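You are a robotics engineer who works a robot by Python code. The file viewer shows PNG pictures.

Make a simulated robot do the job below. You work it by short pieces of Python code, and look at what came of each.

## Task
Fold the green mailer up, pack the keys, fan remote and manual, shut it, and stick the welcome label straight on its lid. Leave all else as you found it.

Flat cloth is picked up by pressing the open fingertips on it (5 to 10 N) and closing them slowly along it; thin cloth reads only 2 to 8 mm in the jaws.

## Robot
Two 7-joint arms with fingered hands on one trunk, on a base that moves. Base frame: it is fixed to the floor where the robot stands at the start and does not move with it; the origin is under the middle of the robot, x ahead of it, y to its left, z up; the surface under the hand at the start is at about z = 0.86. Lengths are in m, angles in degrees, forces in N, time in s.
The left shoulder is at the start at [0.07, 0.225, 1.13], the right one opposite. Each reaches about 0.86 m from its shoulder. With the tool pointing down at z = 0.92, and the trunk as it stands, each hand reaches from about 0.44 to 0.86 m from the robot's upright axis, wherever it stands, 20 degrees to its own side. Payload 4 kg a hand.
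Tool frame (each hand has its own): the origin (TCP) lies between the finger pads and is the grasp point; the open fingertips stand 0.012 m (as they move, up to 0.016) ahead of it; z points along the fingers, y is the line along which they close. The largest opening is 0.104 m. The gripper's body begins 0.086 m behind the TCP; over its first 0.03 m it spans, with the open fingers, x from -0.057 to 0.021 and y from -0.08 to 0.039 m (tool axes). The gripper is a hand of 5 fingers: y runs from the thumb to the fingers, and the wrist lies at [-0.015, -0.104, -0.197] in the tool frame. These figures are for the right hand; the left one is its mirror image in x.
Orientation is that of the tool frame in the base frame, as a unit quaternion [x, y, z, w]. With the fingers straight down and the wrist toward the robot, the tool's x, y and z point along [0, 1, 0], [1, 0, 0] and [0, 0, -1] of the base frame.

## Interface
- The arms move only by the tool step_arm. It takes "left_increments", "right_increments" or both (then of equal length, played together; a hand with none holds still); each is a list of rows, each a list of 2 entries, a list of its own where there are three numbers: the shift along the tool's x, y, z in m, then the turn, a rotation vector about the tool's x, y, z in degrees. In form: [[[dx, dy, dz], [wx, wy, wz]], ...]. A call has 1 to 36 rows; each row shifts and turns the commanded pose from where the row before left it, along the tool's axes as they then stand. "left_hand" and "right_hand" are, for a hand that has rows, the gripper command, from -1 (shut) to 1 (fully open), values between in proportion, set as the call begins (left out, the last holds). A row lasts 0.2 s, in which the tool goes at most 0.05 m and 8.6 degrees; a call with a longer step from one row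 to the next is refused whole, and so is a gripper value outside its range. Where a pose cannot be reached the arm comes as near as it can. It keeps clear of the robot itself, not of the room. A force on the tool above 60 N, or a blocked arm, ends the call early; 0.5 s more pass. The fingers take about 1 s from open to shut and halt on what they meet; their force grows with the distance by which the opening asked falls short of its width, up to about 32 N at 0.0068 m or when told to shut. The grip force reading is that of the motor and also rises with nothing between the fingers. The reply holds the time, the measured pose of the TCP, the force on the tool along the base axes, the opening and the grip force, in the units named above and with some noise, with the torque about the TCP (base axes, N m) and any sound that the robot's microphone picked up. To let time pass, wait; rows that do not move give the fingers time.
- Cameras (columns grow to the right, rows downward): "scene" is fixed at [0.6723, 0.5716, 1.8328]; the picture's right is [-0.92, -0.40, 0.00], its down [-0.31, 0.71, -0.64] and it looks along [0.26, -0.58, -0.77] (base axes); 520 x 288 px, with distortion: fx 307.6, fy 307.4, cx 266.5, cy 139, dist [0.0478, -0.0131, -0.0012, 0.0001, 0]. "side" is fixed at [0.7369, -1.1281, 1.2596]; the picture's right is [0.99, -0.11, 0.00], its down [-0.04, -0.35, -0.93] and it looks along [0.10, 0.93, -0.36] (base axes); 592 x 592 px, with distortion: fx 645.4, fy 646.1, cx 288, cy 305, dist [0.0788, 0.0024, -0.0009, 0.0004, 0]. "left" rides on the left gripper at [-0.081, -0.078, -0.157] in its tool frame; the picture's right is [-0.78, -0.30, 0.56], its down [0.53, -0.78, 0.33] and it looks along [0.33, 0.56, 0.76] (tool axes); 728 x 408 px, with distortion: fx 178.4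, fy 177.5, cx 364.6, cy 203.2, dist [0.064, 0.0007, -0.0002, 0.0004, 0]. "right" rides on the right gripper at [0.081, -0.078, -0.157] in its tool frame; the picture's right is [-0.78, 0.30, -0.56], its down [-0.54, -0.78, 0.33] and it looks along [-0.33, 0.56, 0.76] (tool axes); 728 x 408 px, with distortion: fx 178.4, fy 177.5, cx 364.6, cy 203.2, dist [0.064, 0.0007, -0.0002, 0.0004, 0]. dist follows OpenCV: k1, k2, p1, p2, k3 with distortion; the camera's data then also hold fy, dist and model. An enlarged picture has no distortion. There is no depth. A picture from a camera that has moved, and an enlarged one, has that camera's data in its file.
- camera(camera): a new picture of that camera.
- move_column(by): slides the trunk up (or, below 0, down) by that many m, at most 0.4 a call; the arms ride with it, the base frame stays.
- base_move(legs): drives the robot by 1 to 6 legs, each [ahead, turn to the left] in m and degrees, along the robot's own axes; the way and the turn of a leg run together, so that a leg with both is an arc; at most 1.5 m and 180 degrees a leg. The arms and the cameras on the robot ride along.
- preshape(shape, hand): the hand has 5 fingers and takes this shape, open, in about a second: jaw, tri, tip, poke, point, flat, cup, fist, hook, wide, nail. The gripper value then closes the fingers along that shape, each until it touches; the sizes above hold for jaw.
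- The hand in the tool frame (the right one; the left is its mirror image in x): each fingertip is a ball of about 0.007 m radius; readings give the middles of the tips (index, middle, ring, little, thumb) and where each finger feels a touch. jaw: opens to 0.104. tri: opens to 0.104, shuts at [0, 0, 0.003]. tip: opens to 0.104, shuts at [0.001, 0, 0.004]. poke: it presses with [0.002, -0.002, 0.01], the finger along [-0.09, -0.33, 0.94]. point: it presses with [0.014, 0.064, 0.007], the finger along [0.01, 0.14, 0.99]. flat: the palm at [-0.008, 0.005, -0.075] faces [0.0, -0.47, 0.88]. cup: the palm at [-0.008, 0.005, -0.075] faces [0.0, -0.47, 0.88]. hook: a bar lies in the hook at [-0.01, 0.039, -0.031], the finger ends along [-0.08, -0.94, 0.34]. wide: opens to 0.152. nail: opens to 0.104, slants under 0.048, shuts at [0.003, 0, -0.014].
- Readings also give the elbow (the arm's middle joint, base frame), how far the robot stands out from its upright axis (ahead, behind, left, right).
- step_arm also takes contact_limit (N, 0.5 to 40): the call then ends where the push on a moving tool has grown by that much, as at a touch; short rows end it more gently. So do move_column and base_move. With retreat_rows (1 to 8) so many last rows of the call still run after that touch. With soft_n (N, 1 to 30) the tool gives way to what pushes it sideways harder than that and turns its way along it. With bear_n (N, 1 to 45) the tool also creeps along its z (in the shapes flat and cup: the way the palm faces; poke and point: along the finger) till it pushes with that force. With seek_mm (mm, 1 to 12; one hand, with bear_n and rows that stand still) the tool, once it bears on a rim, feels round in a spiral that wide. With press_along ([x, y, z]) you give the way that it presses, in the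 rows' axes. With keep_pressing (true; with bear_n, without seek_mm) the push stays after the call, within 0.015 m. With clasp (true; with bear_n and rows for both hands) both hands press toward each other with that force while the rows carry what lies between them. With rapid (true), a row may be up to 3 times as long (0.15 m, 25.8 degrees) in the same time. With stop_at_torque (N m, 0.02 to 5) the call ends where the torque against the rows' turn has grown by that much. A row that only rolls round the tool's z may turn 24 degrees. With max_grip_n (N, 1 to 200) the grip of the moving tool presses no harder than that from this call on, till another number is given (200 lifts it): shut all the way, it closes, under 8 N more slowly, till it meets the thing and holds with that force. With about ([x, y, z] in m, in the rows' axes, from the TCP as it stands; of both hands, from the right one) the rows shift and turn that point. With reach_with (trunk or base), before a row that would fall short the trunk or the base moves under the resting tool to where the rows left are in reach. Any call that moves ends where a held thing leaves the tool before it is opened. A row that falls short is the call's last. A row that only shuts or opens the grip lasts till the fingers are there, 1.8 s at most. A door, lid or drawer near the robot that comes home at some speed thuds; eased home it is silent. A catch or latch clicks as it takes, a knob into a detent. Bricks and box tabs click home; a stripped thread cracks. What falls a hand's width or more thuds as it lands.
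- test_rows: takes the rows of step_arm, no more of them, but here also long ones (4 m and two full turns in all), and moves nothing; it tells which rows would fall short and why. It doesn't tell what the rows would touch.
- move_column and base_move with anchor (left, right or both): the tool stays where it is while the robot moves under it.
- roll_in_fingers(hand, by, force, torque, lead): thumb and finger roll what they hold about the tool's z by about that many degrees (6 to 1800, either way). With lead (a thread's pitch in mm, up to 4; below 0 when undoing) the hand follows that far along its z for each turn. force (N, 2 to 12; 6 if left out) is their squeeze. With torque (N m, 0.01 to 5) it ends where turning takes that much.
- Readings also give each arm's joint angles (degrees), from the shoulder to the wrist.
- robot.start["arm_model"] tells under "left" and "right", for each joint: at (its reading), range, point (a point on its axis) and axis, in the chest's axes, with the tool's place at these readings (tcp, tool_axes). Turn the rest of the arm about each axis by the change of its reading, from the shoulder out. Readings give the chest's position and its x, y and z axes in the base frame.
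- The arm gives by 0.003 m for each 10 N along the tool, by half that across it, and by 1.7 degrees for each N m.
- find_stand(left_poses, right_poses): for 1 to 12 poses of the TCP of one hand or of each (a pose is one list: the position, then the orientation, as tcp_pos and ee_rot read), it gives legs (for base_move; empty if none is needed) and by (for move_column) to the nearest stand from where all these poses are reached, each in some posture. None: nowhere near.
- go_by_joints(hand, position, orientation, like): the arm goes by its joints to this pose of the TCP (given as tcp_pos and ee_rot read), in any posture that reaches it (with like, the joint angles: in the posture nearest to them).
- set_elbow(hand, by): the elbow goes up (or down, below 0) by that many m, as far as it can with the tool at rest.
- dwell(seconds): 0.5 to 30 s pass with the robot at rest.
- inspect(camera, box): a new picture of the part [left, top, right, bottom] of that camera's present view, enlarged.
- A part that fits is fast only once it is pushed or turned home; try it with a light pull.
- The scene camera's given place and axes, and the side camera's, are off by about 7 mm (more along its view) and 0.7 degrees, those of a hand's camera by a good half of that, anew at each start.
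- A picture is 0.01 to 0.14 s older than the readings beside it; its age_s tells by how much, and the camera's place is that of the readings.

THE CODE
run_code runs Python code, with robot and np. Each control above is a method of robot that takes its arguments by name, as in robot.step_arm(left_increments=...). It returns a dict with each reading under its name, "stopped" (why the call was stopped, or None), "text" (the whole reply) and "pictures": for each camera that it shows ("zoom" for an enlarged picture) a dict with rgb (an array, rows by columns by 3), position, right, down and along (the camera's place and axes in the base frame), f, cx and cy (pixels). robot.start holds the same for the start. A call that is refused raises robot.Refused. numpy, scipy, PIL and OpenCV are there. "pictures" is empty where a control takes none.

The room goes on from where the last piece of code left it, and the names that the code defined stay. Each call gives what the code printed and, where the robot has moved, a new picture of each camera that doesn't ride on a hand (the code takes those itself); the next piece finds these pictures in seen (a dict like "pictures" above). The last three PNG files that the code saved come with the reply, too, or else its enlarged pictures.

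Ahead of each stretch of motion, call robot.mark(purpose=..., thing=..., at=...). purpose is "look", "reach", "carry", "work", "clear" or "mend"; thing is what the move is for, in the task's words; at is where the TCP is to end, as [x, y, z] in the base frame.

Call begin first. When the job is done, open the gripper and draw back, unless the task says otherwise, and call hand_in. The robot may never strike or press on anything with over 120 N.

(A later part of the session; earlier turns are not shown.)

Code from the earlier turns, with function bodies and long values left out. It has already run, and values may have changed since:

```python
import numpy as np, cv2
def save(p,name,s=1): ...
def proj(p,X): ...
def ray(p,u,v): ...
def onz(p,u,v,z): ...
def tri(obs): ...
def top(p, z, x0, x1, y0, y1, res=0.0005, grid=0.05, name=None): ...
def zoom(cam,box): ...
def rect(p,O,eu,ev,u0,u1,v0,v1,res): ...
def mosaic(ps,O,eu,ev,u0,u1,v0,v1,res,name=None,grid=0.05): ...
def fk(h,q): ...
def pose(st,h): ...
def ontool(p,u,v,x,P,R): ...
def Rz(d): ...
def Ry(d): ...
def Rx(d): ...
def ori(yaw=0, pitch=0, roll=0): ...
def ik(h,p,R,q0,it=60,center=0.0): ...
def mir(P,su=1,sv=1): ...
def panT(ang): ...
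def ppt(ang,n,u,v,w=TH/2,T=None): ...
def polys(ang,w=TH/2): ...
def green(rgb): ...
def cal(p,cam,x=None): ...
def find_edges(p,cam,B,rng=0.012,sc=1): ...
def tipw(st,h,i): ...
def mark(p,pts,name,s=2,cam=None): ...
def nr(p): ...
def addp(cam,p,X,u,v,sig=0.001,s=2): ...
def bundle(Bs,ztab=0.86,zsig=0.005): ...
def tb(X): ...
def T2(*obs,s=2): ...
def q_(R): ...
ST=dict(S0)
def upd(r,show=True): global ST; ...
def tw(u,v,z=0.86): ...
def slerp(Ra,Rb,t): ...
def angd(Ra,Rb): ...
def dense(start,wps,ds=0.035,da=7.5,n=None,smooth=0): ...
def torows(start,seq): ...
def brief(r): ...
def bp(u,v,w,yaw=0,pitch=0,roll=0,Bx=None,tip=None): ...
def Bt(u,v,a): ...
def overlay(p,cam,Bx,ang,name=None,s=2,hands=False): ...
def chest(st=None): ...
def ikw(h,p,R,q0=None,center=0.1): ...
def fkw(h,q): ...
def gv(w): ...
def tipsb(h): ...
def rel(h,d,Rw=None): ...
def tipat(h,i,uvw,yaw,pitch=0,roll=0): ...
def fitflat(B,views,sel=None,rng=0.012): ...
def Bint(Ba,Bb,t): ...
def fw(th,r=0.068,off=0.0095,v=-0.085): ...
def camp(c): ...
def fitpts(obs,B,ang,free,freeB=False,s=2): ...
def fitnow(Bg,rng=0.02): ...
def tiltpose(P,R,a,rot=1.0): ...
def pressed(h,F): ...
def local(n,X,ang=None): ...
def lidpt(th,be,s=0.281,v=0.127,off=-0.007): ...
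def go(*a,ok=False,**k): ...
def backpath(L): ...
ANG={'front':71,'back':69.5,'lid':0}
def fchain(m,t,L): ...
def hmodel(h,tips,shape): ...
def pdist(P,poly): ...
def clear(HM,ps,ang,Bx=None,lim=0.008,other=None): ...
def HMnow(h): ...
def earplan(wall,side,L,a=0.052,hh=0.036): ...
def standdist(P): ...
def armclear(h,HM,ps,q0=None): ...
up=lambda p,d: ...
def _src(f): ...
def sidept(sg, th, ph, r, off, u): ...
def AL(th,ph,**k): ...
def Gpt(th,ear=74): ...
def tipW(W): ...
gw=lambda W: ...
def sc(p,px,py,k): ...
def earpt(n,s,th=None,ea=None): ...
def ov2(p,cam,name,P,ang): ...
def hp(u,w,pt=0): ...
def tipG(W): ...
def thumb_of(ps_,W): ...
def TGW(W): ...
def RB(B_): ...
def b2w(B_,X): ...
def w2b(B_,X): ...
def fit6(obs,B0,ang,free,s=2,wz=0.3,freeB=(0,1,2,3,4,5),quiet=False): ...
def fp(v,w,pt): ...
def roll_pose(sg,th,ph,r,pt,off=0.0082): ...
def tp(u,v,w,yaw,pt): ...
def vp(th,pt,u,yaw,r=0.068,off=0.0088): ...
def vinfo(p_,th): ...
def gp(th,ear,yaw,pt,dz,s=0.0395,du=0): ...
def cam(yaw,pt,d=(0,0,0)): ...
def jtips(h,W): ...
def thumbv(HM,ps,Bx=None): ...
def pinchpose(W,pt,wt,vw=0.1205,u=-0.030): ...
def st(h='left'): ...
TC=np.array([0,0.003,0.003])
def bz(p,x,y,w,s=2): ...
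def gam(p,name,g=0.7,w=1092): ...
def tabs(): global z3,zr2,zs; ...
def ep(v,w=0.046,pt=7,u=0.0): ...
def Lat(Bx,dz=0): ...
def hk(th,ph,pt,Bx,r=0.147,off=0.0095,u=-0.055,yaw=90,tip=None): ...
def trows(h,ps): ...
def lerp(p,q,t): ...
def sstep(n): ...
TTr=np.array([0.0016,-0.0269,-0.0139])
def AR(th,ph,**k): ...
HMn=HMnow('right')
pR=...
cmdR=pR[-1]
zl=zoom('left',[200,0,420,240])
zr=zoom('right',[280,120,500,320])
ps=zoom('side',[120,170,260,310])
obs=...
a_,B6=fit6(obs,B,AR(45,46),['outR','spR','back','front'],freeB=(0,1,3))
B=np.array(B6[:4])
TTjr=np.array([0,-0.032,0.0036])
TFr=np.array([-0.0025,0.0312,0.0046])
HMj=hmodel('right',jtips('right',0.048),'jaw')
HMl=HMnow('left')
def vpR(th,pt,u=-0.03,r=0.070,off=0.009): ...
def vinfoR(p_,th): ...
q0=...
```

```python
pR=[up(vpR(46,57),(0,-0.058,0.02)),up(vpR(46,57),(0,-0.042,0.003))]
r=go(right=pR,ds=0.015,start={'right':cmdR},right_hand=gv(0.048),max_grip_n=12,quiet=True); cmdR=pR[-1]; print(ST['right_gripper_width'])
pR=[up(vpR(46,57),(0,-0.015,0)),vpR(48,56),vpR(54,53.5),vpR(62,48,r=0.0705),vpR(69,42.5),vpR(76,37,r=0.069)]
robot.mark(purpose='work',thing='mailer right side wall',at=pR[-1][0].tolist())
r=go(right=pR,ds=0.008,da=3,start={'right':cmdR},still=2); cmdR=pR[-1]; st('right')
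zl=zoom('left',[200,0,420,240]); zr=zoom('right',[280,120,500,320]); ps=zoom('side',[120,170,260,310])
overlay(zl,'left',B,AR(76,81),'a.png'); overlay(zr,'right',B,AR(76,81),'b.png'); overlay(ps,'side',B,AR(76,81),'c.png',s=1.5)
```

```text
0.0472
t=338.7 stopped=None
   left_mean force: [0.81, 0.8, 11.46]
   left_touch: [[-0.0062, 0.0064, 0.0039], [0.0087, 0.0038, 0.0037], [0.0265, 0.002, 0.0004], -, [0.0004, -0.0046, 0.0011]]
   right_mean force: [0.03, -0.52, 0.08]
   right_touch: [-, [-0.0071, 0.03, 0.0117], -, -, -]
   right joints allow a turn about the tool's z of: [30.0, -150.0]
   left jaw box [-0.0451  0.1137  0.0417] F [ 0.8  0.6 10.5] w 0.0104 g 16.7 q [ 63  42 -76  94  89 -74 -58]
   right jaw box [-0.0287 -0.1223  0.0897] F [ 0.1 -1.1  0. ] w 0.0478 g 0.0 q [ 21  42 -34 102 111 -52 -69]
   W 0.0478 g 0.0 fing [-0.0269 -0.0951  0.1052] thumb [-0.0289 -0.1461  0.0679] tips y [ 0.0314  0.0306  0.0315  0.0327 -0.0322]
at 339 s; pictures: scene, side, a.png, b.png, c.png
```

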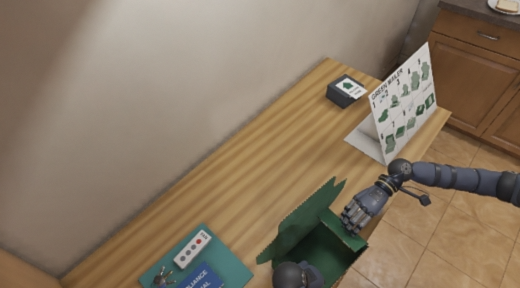

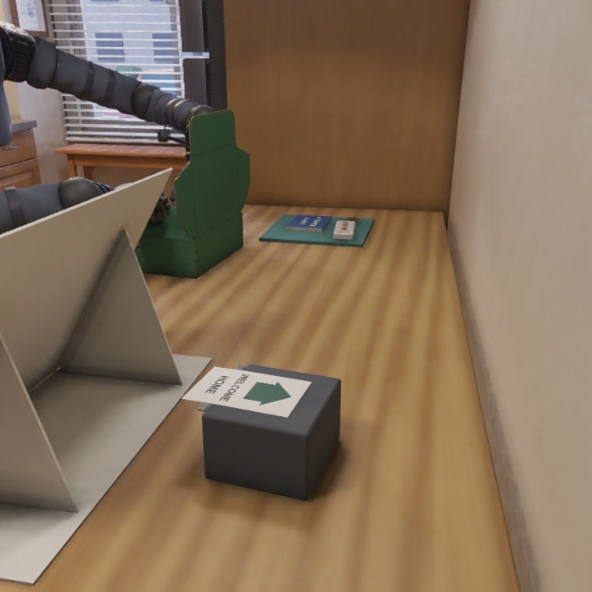

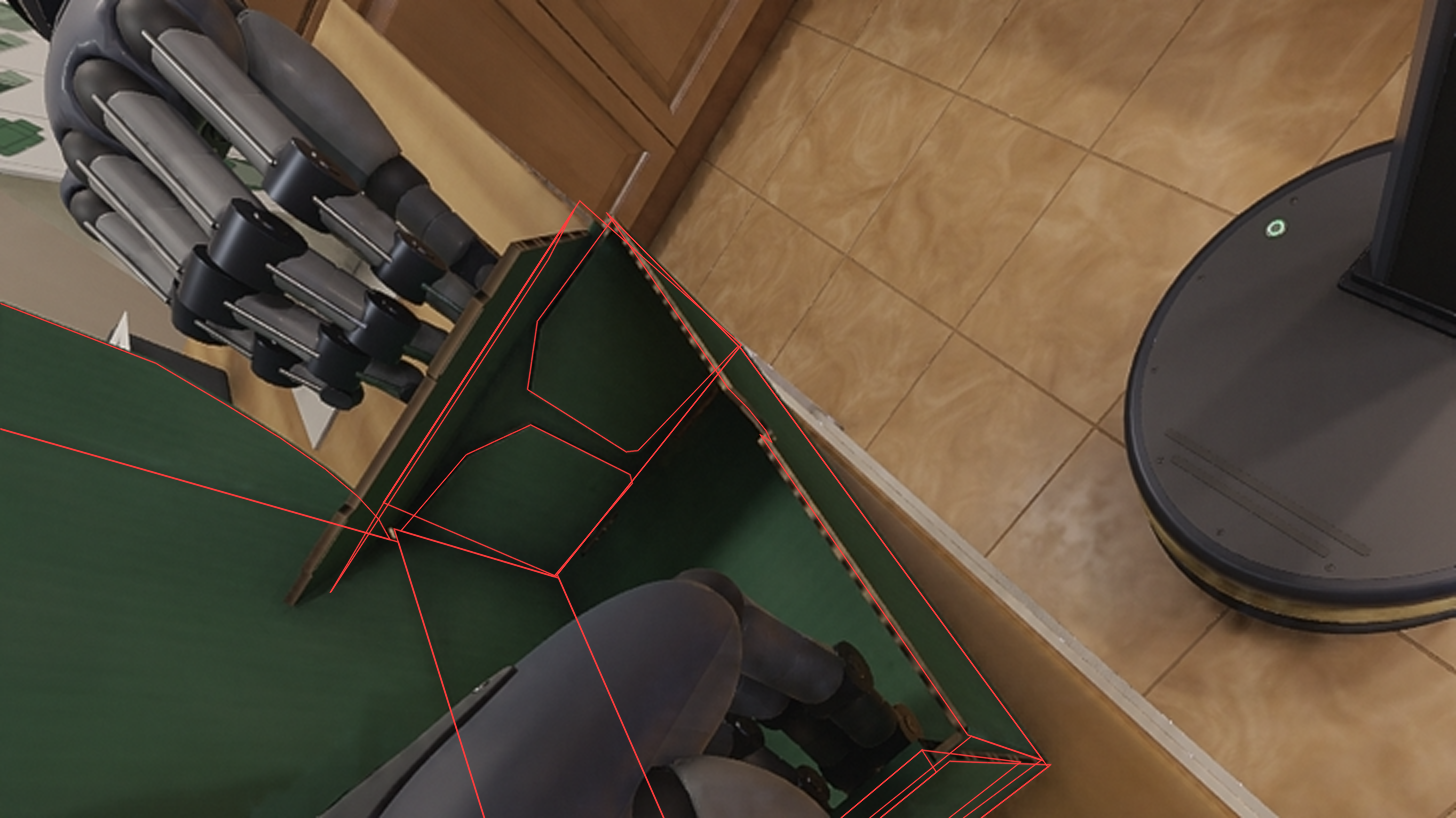

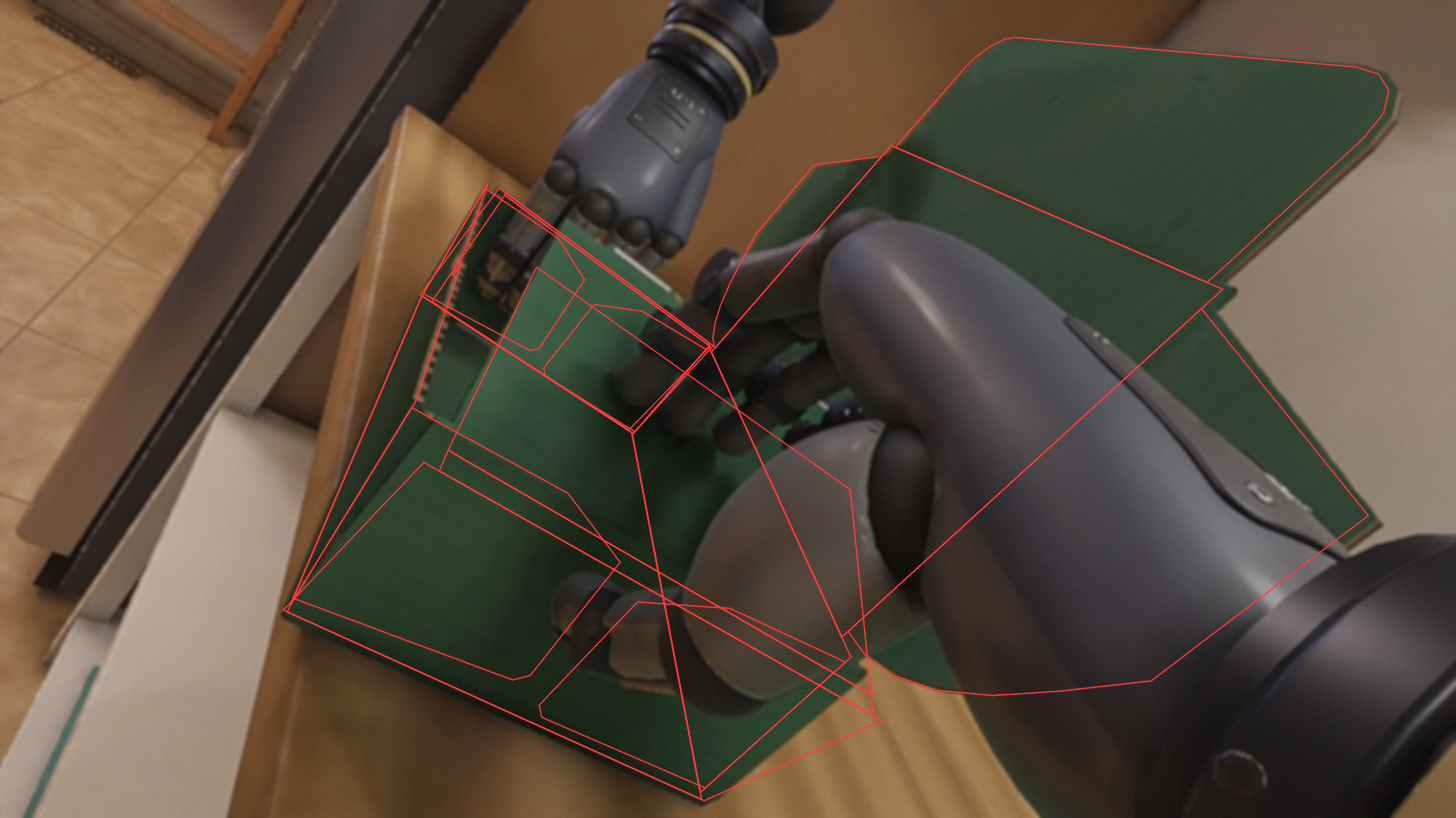

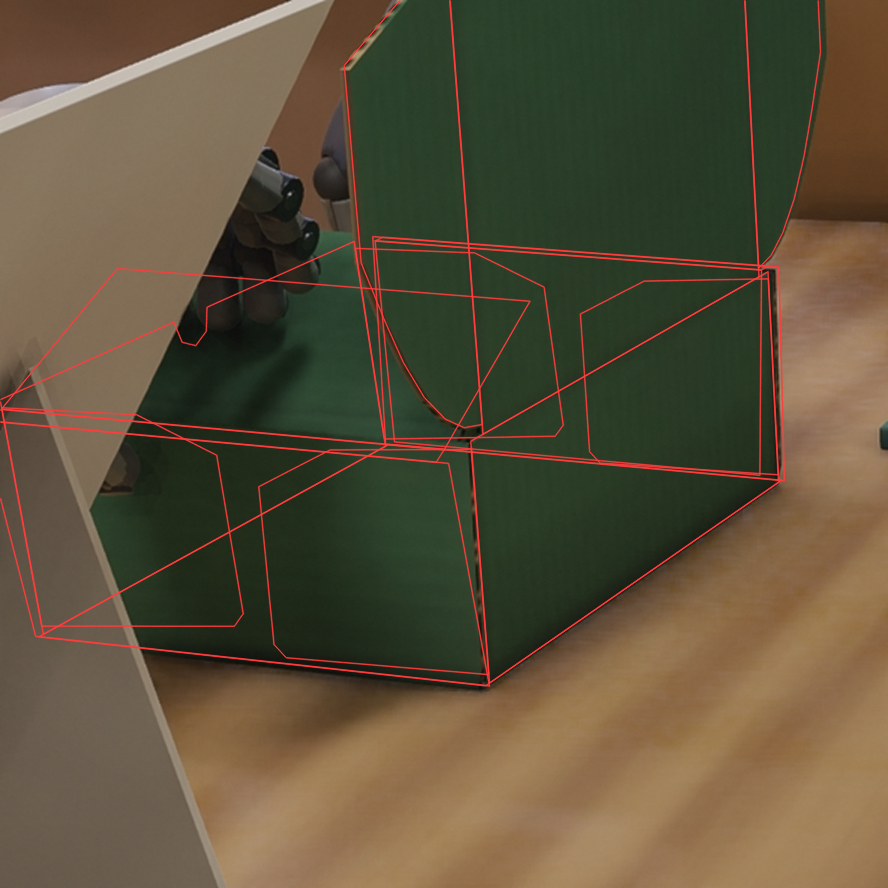

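```python
def pinchR(W,pt,wt,vw=0.1205,u=-0.030):
    HM=hmodel('right',jtips('right',W),'jaw'); tt=jtips('right',W)[4]
    p_=bp(u,-0.128,wt,90,pt,tip=tt); N,C,r_=HM; X=w2b(B,p_[0]+C@p_[1].T); m=np.char.startswith(N,'thumb')&(X[:,2]<0.0785)
    v=(-X[m,1]-r_[m]).min(); return up(p_,(0,-(vw-v),0))
pR=[vpR(83,30,r=0.0675),vpR(89.5,23,r=0.066)]+[pinchR(0.048,pt,wt,vw=0.1200) for pt,wt in [(17,0.0665),(12,0.065),(3,0.060),(-3,0.051)]]
robot.mark(purpose='work',thing='mailer right inner wall',at=pR[-1][0].tolist())
r=go(right=pR,ds=0.006,da=3,start={'right':cmdR},still=2); cmdR=pR[-1]; st('right')
zl=zoom('left',[200,0,420,240]); zr=zoom('right',[280,120,500,320]); ps=zoom('side',[120,170,260,310])
overlay(zl,'left',B,AR(90,128),'a.png'); overlay(zr,'right',B,AR(90,128),'b.png'); overlay(ps,'side',B,AR(90,128),'c.png',s=1.5)
```

```text
t=342.4 stopped=None
   left_mean force: [0.9, 0.05, 10.94]
   left_touch: [[-0.0069, 0.0076, 0.0038], [0.0097, 0.0043, 0.0026], [0.0258, 0.0013, 0.0019], -, [-0.0004, -0.0053, 0.0007]]
   right_mean force: [0.37, 0.71, 1.99]
   right_touch: [-, [-0.009, 0.0301, 0.0113], -, -, -]
   right joints allow a turn about the tool's z of: [110.0, -160.0]
   left jaw box [-0.0457  0.1137  0.0413] F [ 1.4 -0.  10.6] w 0.0105 g 17.1 q [ 63  42 -76  94  89 -74 -58]
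   right jaw box [-0.028  -0.0957  0.0547] F [-0.   0.8  3.5] w 0.0481 g 0.0 q [ 47  34 -59 104  70 -69 -25]
   W 0.0481 g 0.0 fing [-0.0258 -0.0641  0.0492] thumb [-0.0283 -0.128   0.0534] tips y [ 0.0314  0.0321  0.0315  0.0327 -0.0322]
at 342 s; pictures: scene, side, a.png, b.png, c.png
```

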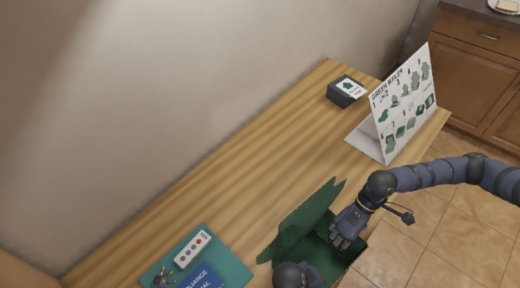

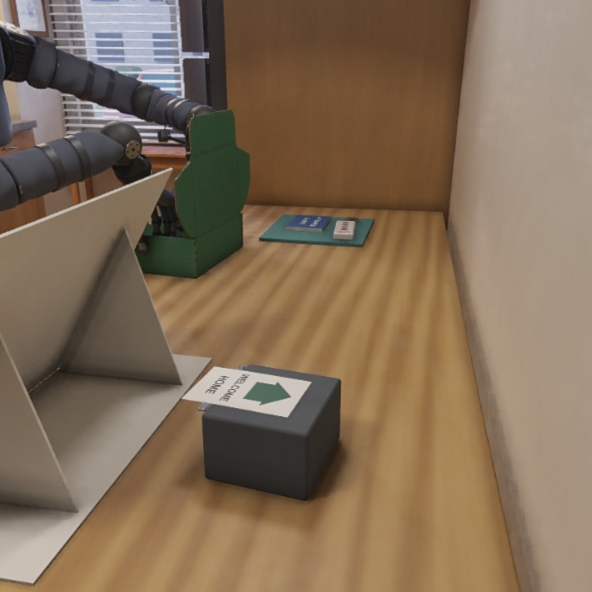

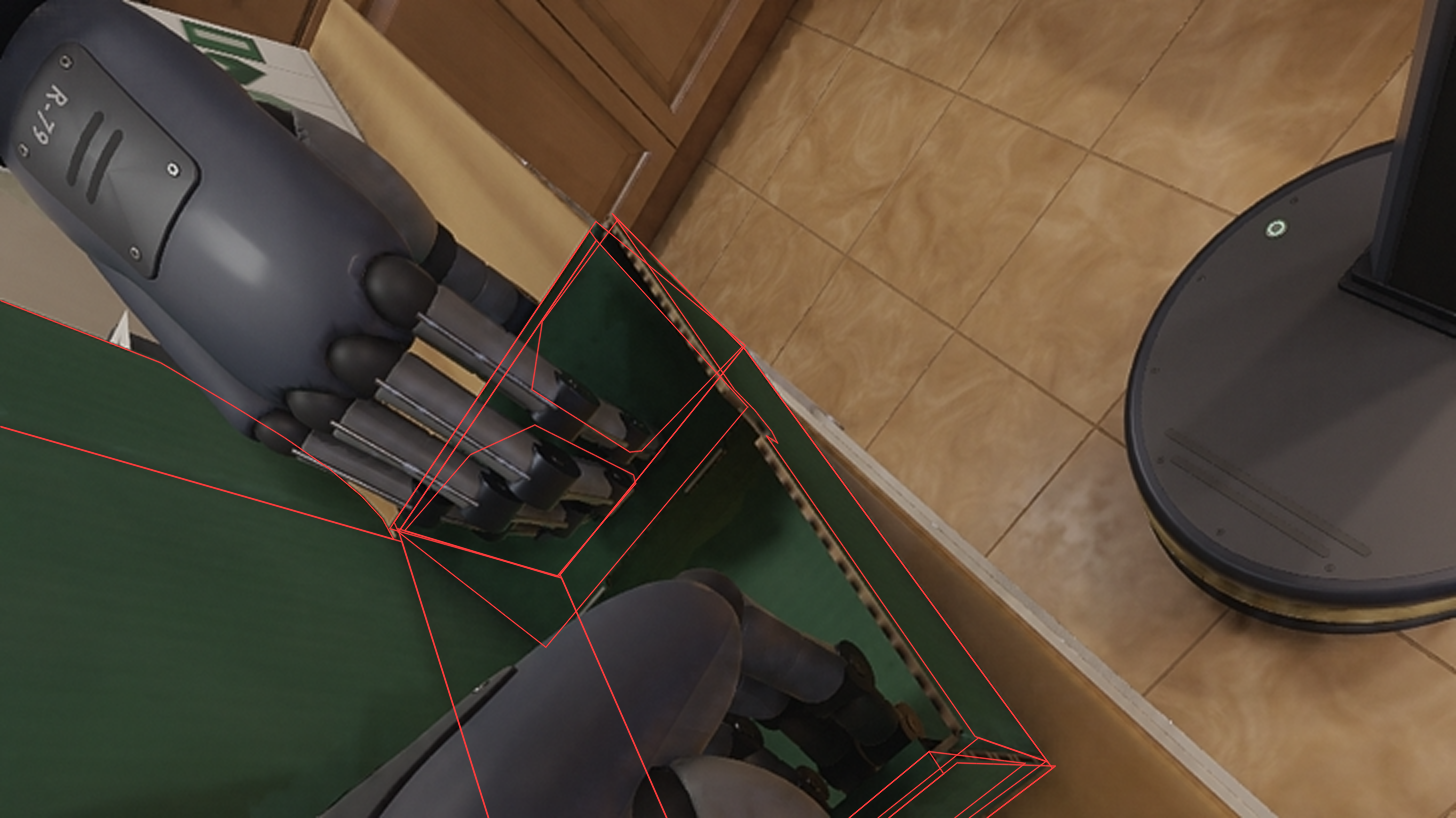

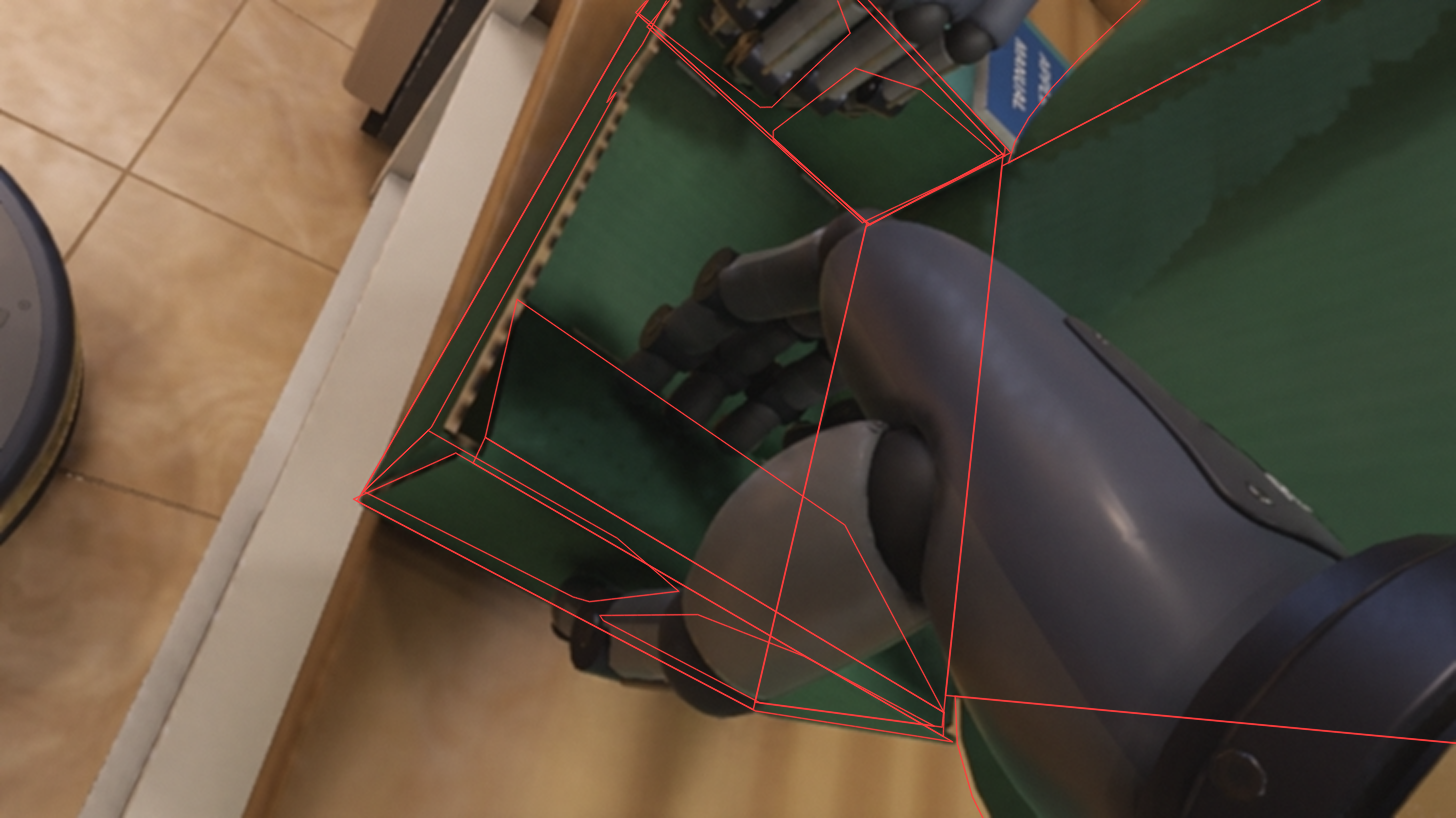

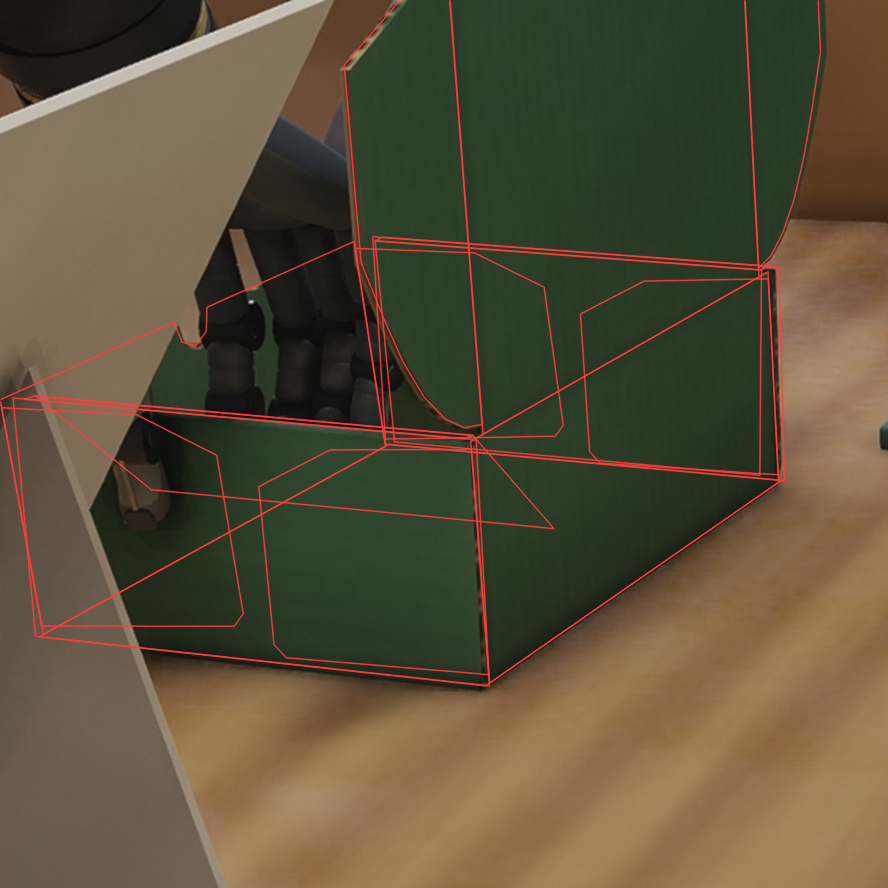

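```python
for W,pt,v,w,g in [(0.037,-4,0.1050,0.0495,12),(0.025,-5,0.1120,0.047,14),(0.0,-6,0.1172,0.045,23)]:
    p2=bp(-0.030,-v,w,90,pt)
    r=go(right=[p2],ds=0.01,still=2 if W==0 else 1,start={'right':cmdR},right_hand=gv(W),max_grip_n=g,ok=True); cmdR=p2; st('right')
    if r['stopped']: break
zl=zoom('left',[250,100,340,180]); zr=zoom('right',[290,190,380,260])
gam(zl,'a.png',0.55); gam(zr,'b.png',0.55)
```

```text
t=343.3 stopped=None
   left_touch: [[-0.0069, 0.0071, 0.0043], [0.0098, 0.0034, 0.0027], [0.0269, 0.0019, 0.0019], -, [0.0002, -0.0048, 0.0006]]
   right_touch: [[0.0071, 0.0247, 0.0084], [-0.0118, 0.0275, 0.0121], -, -, [-0.0002, -0.0169, 0.0018]]
   right joints allow a turn about the tool's z of: [120.0, -160.0]
   left jaw box [-0.0457  0.1137  0.0413] F [ 0.8 -0.3 10.8] w 0.0105 g 17.3 q [ 63  42 -76  94  89 -74 -58]
   right jaw box [-0.0302 -0.1022  0.0517] F [-1.3  3.1  0.1] w 0.0406 g 4.6 q [ 47  35 -59 104  71 -70 -26]
   W 0.0406 g 4.6 fing [-0.028  -0.0729  0.0464] thumb [-0.0298 -0.127   0.0505] tips y [ 0.029   0.03    0.0261  0.0268 -0.0247]
t=344.8 stopped=stopped in row 2 (right hand): the held thing left the tool; the commanded pose is now the measured one
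   left_touch: [[-0.0066, 0.0064, 0.0039], [0.0097, 0.0047, 0.004], [0.0267, 0.0031, 0.002], -, [-0.0004, -0.0038, 0.0008]]
   right_touch: [[0.0061, 0.0179, 0.0066], [-0.012, 0.0188, 0.0062], -, -, [0.0004, -0.0103, 0.0012]]
   right joints allow a turn about the tool's z of: [120.0, -160.0]
   stopped in row 2 (right hand): the held thing left the tool; the commanded pose is now the measured one
   left jaw box [-0.0464  0.114   0.0424] F [ 0.6 -1.6  2.6] w 0.0098 g 17.2 q [ 63  42 -76  95  89 -74 -58]
   right jaw box [-0.0288 -0.1099  0.0492] F [-0.1  2.4 -0.2] w 0.0306 g 6.1 q [ 47  36 -59 104  70 -70 -25]
   W 0.0306 g 6.1 fing [-0.0263 -0.0873  0.0436] thumb [-0.0293 -0.1283  0.0504] tips y [ 0.0226  0.0233  0.0224  0.0196 -0.0185]
at 345 s; pictures: scene, side, a.png, b.png
```

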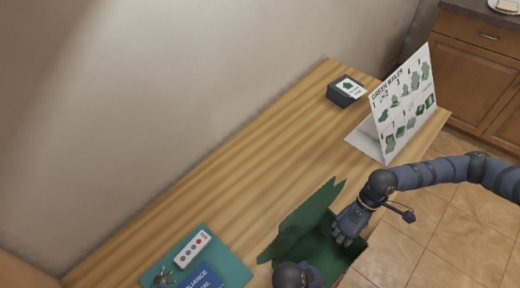

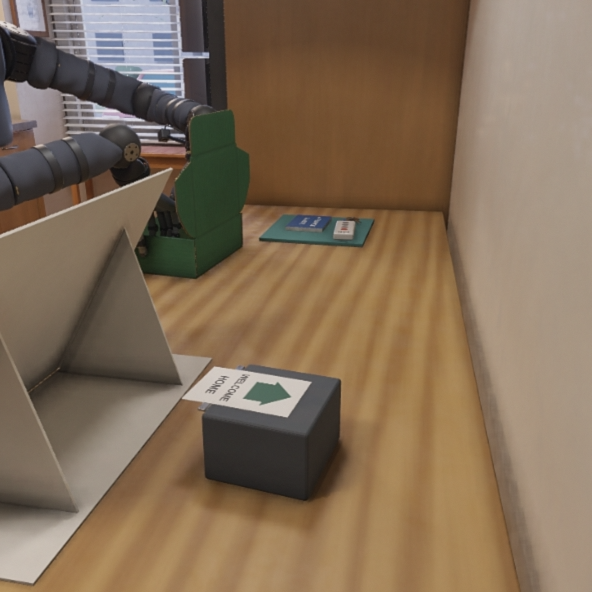

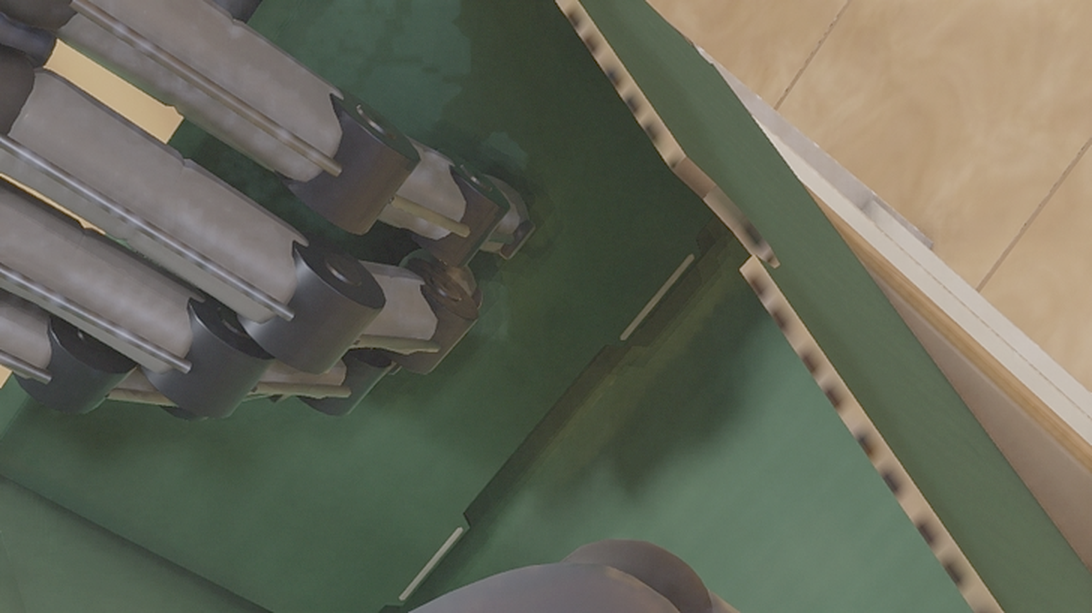

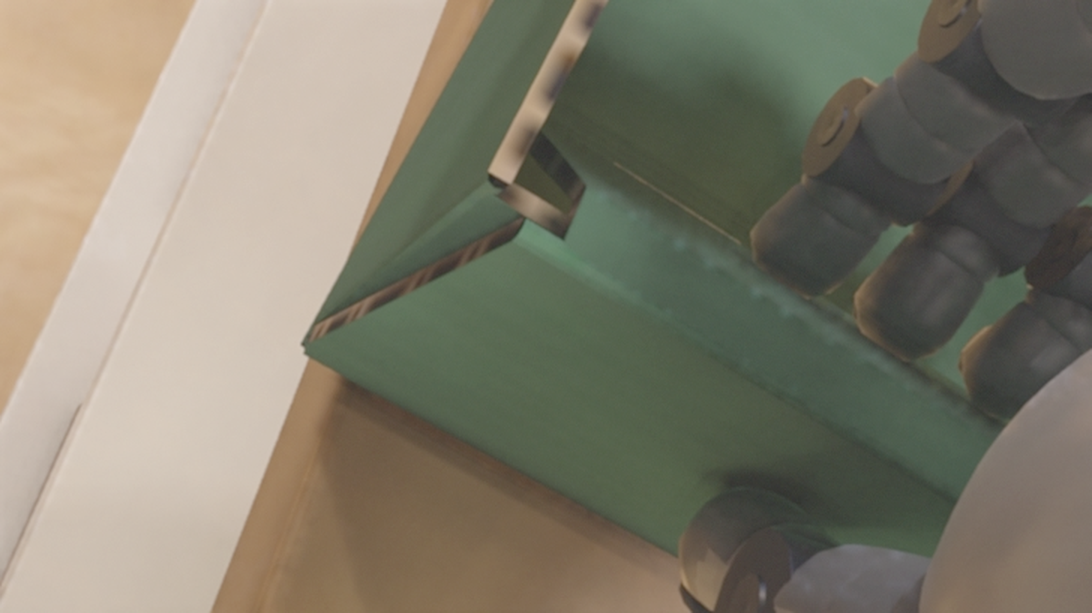

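```python
cmdL=up(pose(ST,'left'),(0,0,-0.005)); p2=bp(-0.030,-0.1150,0.0455,90,-6)
r=go(left=[cmdL],right=[p2],ds=0.01,still=4,right_hand=-1,max_grip_n=21,ok=True); cmdR=p2; st('right')
zl=zoom('left',[250,100,340,180]); zr=zoom('right',[290,190,380,260])
gam(zl,'a.png',0.55); gam(zr,'b.png',0.55)
```

```text
t=346.3 stopped=None
   left_mean force: [-2.1, -0.54, 10.54]
   left_touch: [[-0.0069, 0.0067, 0.0041], [0.0101, 0.0049, 0.004], [0.0273, 0.002, 0.0027], -, [-0.0002, -0.0049, -0.0004]]
   right_mean force: [2.63, 2.43, 1.76]
   right_touch: [[0.0057, 0.0148, 0.006], [-0.0111, 0.0149, 0.0066], [-0.0274, 0.0132, 0.0012], -, [0.0005, -0.007, 0.0013]]
   left joints allow a turn about the tool's z of: [140.0, -140.0]
   right joints allow a turn about the tool's z of: [120.0, -160.0]
   left jaw box [-0.0453  0.1133  0.0409] F [-2.4 -1.3  9.2] w 0.0098 g 21.1 q [ 63  42 -76  94  89 -74 -59]
   right jaw box [-0.029  -0.1149  0.0461] F [0.8 2.8 2. ] w 0.0223 g 18.8 q [ 47  36 -59 104  70 -71 -26]
   W 0.0223 g 18.8 fing [-0.0266 -0.0966  0.0405] thumb [-0.0303 -0.1284  0.0463] tips y [ 0.0189  0.0187  0.0168  0.0156 -0.0134]
at 346 s; pictures: scene, side, a.png, b.png
```

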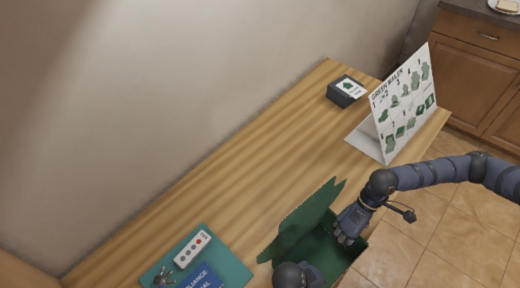

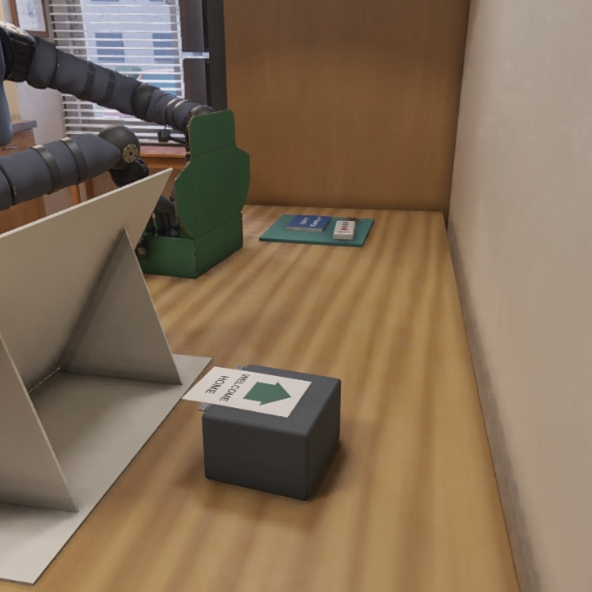

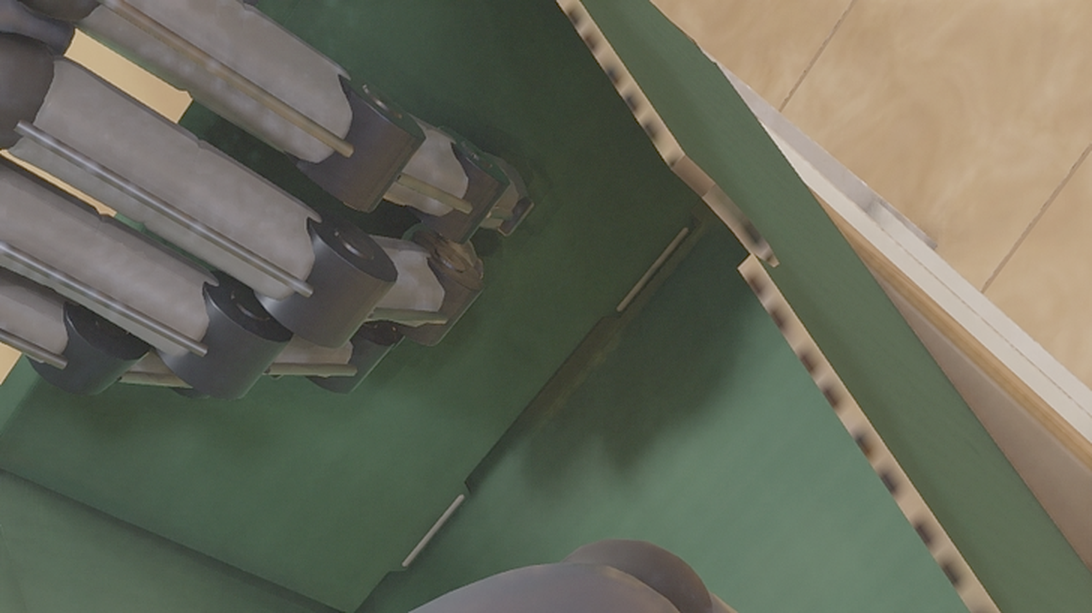

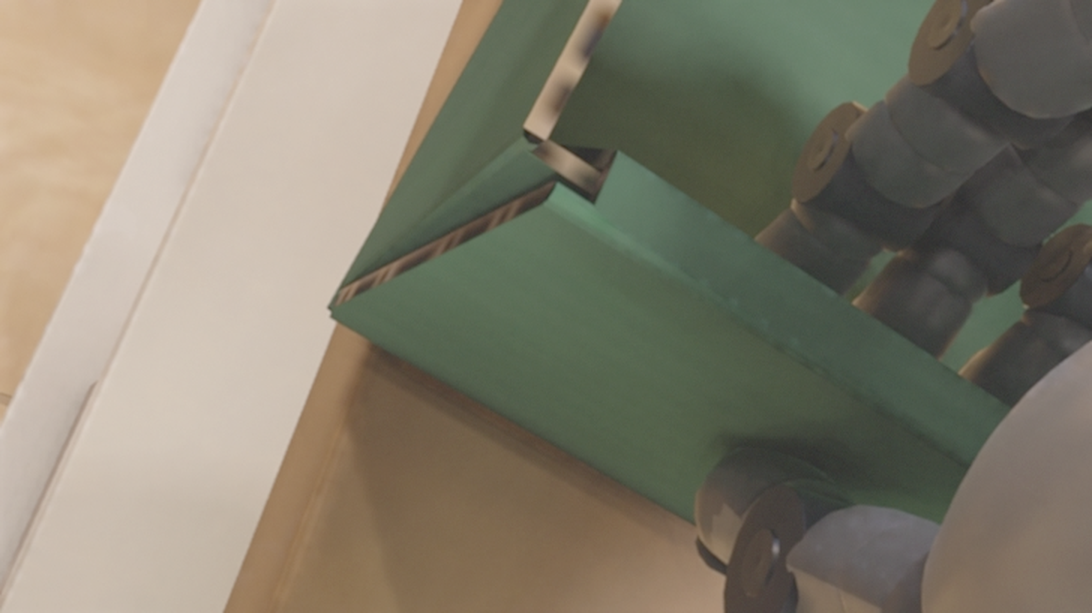

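```python
p2=bp(-0.0295,-0.1165,0.0465,90,-2)
r=go(right=[p2],ds=0.01,da=2,still=3,start={'right':cmdR},right_hand=-1,max_grip_n=27,ok=True); cmdR=p2; st('right')
zl=zoom('left',[250,100,340,180]); zr=zoom('right',[290,190,380,260])
gam(zl,'a.png',0.55); gam(zr,'b.png',0.55)
```

```text
t=347.8 stopped=None
   left_mean force: [-1.51, -0.1, 10.13]
   left_touch: [[-0.0058, 0.0069, 0.0037], [0.0106, 0.005, 0.0051], [0.0268, 0.0026, 0.0019], -, [0.0001, -0.0053, -0.0002]]
   right_mean force: [0.41, 0.73, 0.43]
   right_touch: [[0.0054, 0.0073, 0.0022], [-0.011, 0.0078, 0.0033], -, [-0.0428, 0.0071, -0.0125], [-0.0007, -0.0031, -0.0003]]
   right joints allow a turn about the tool's z of: [110.0, -160.0]
   left jaw box [-0.0449  0.1137  0.0407] F [-2.6  0.1  9.5] w 0.0097 g 21.0 q [ 63  42 -76  94  89 -74 -59]
   right jaw box [-0.0295 -0.1199  0.0459] F [ 0.4 -2.8  0.5] w 0.0144 g 27.6 q [ 44  38 -57 105  73 -68 -29]
   W 0.0144 g 27.6 fing [-0.0265 -0.1073  0.0421] thumb [-0.0291 -0.1265  0.0461] tips y [ 0.0123  0.013   0.0152  0.0128 -0.0066]
at 348 s; pictures: scene, side, a.png, b.png
```

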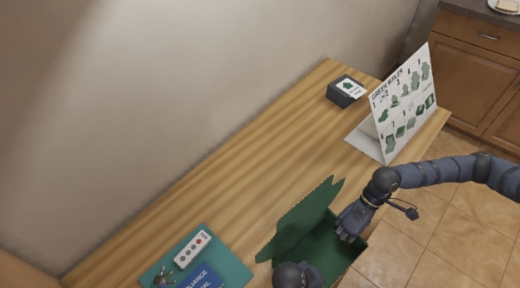

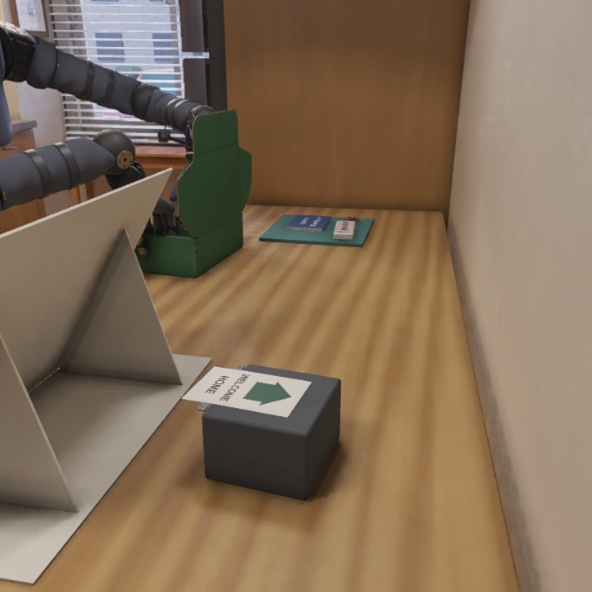

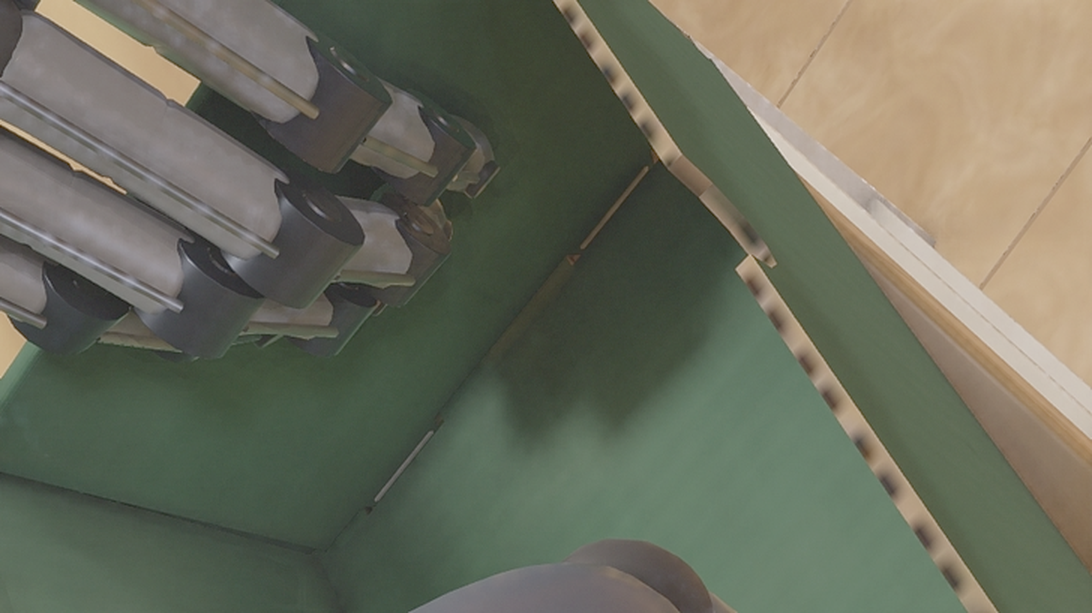

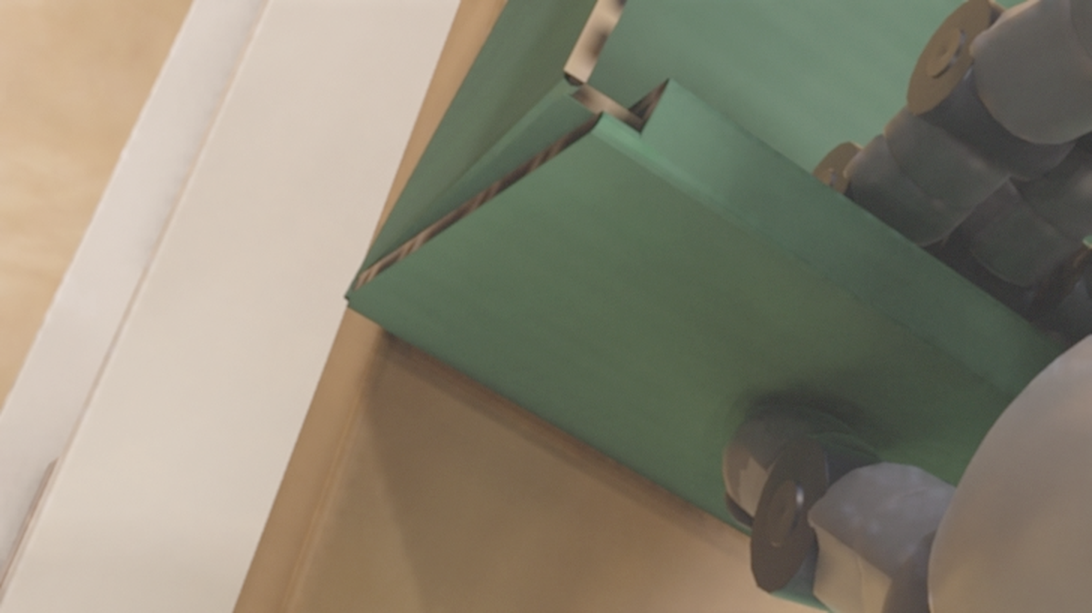

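```python
Pm,Rm=pose(ST,'right'); C0=w2b(B,Pm+Rm@TC); print(C0)
pR=[bp(C0[0],C0[1]+0.0005,C0[2]-dz,90,pt,tip=TC) for dz,pt in [(0.005,-7),(0.009,-13)]]
robot.mark(purpose='work',thing='mailer right tabs',at=pR[-1][0].tolist())
r=go(right=pR,ds=0.002,da=1.5,still=2,start={'right':cmdR},right_hand=-1,max_grip_n=20,ok=True); cmdR=pR[-1]; st('right')
zl=zoom('left',[250,100,340,180]); zr=zoom('right',[290,190,380,260])
gam(zl,'a.png',0.55); gam(zr,'b.png',0.55)
```

```text
[-0.0295 -0.117   0.0428]
t=350.0 stopped=None
   left_mean force: [-0.51, -0.72, 9.38]
   left_touch: [[-0.0058, 0.0067, 0.0037], [0.0099, 0.0051, 0.0048], [0.0273, 0.0015, 0.0009], -, [0.0, -0.005, 0.0]]
   right_mean force: [0.41, -0.25, 13.18]
   right_touch: [[0.0064, 0.0064, 0.0039], [-0.0126, 0.0071, 0.0038], -, -, [0.0003, -0.0038, -0.0002]]
   right joints allow a turn about the tool's z of: [100.0, -160.0]
   heard: click, click
   left jaw box [-0.0452  0.1136  0.0407] F [0.5 0.1 9.5] w 0.0092 g 21.3 q [ 63  42 -76  94  89 -74 -59]
   right jaw box [-0.0289 -0.1164  0.0435] F [ 0.8  0.5 14.9] w 0.012 g 19.7 q [ 50  33 -62 103  68 -76 -22]
   W 0.012 g 19.7 fing [-0.0264 -0.1053  0.0379] thumb [-0.0284 -0.1242  0.0444] tips y [ 0.0117  0.0124  0.0129  0.0104 -0.0078]
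at 350 s; pictures: scene, side, a.png, b.png
```

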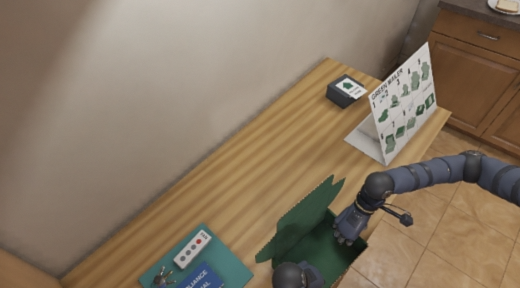

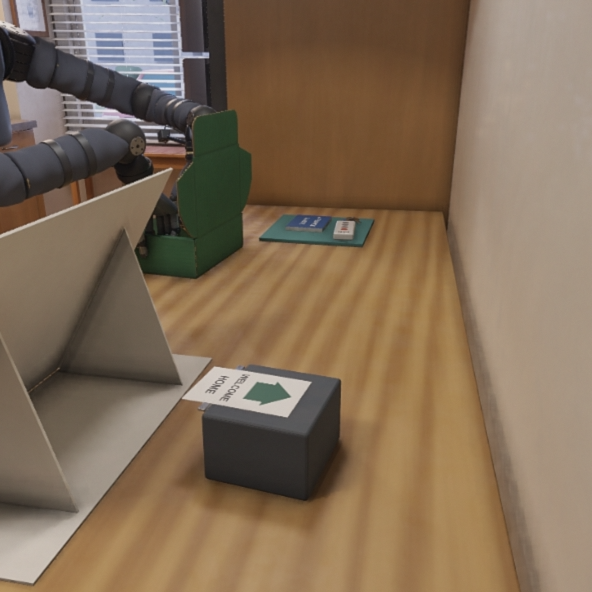

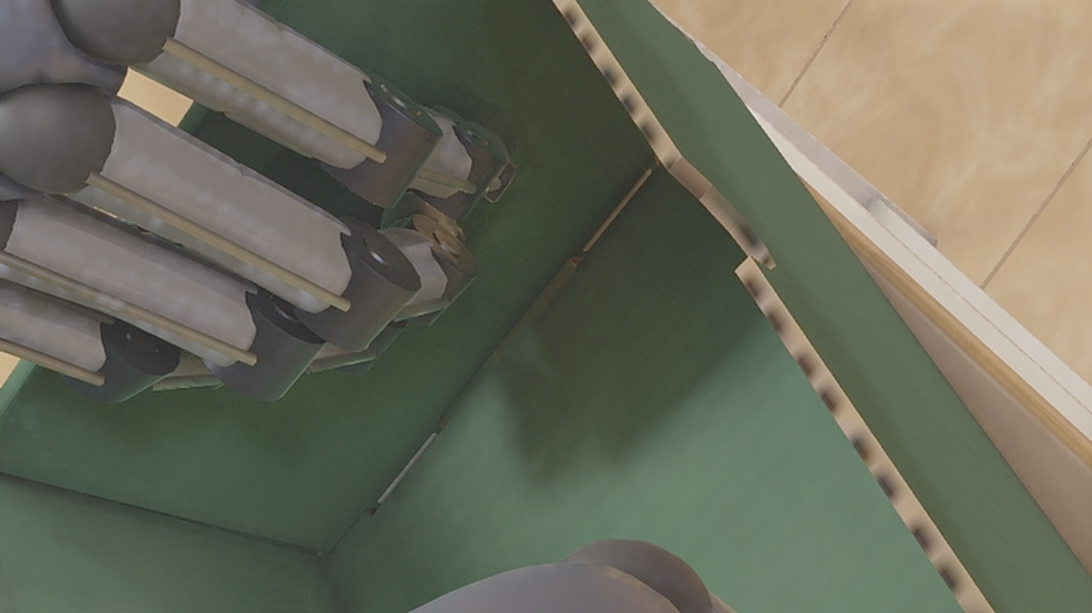

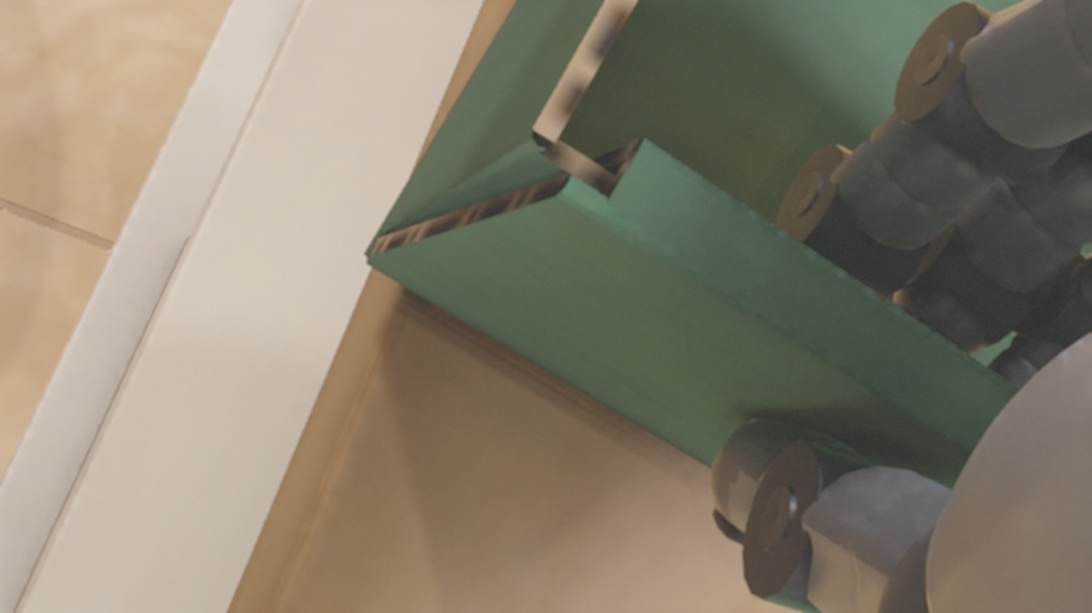

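```python
zm=zoom('scene',[130,215,260,288]); zs=zoom('side',[255,190,380,260]); zd=zoom('side',[170,340,350,510])
save(zm,'a.png',2.5); save(zs,'b.png',2); save(zd,'c.png',2)
```

```text
at 350 s; pictures: a.png, b.png, c.png
```

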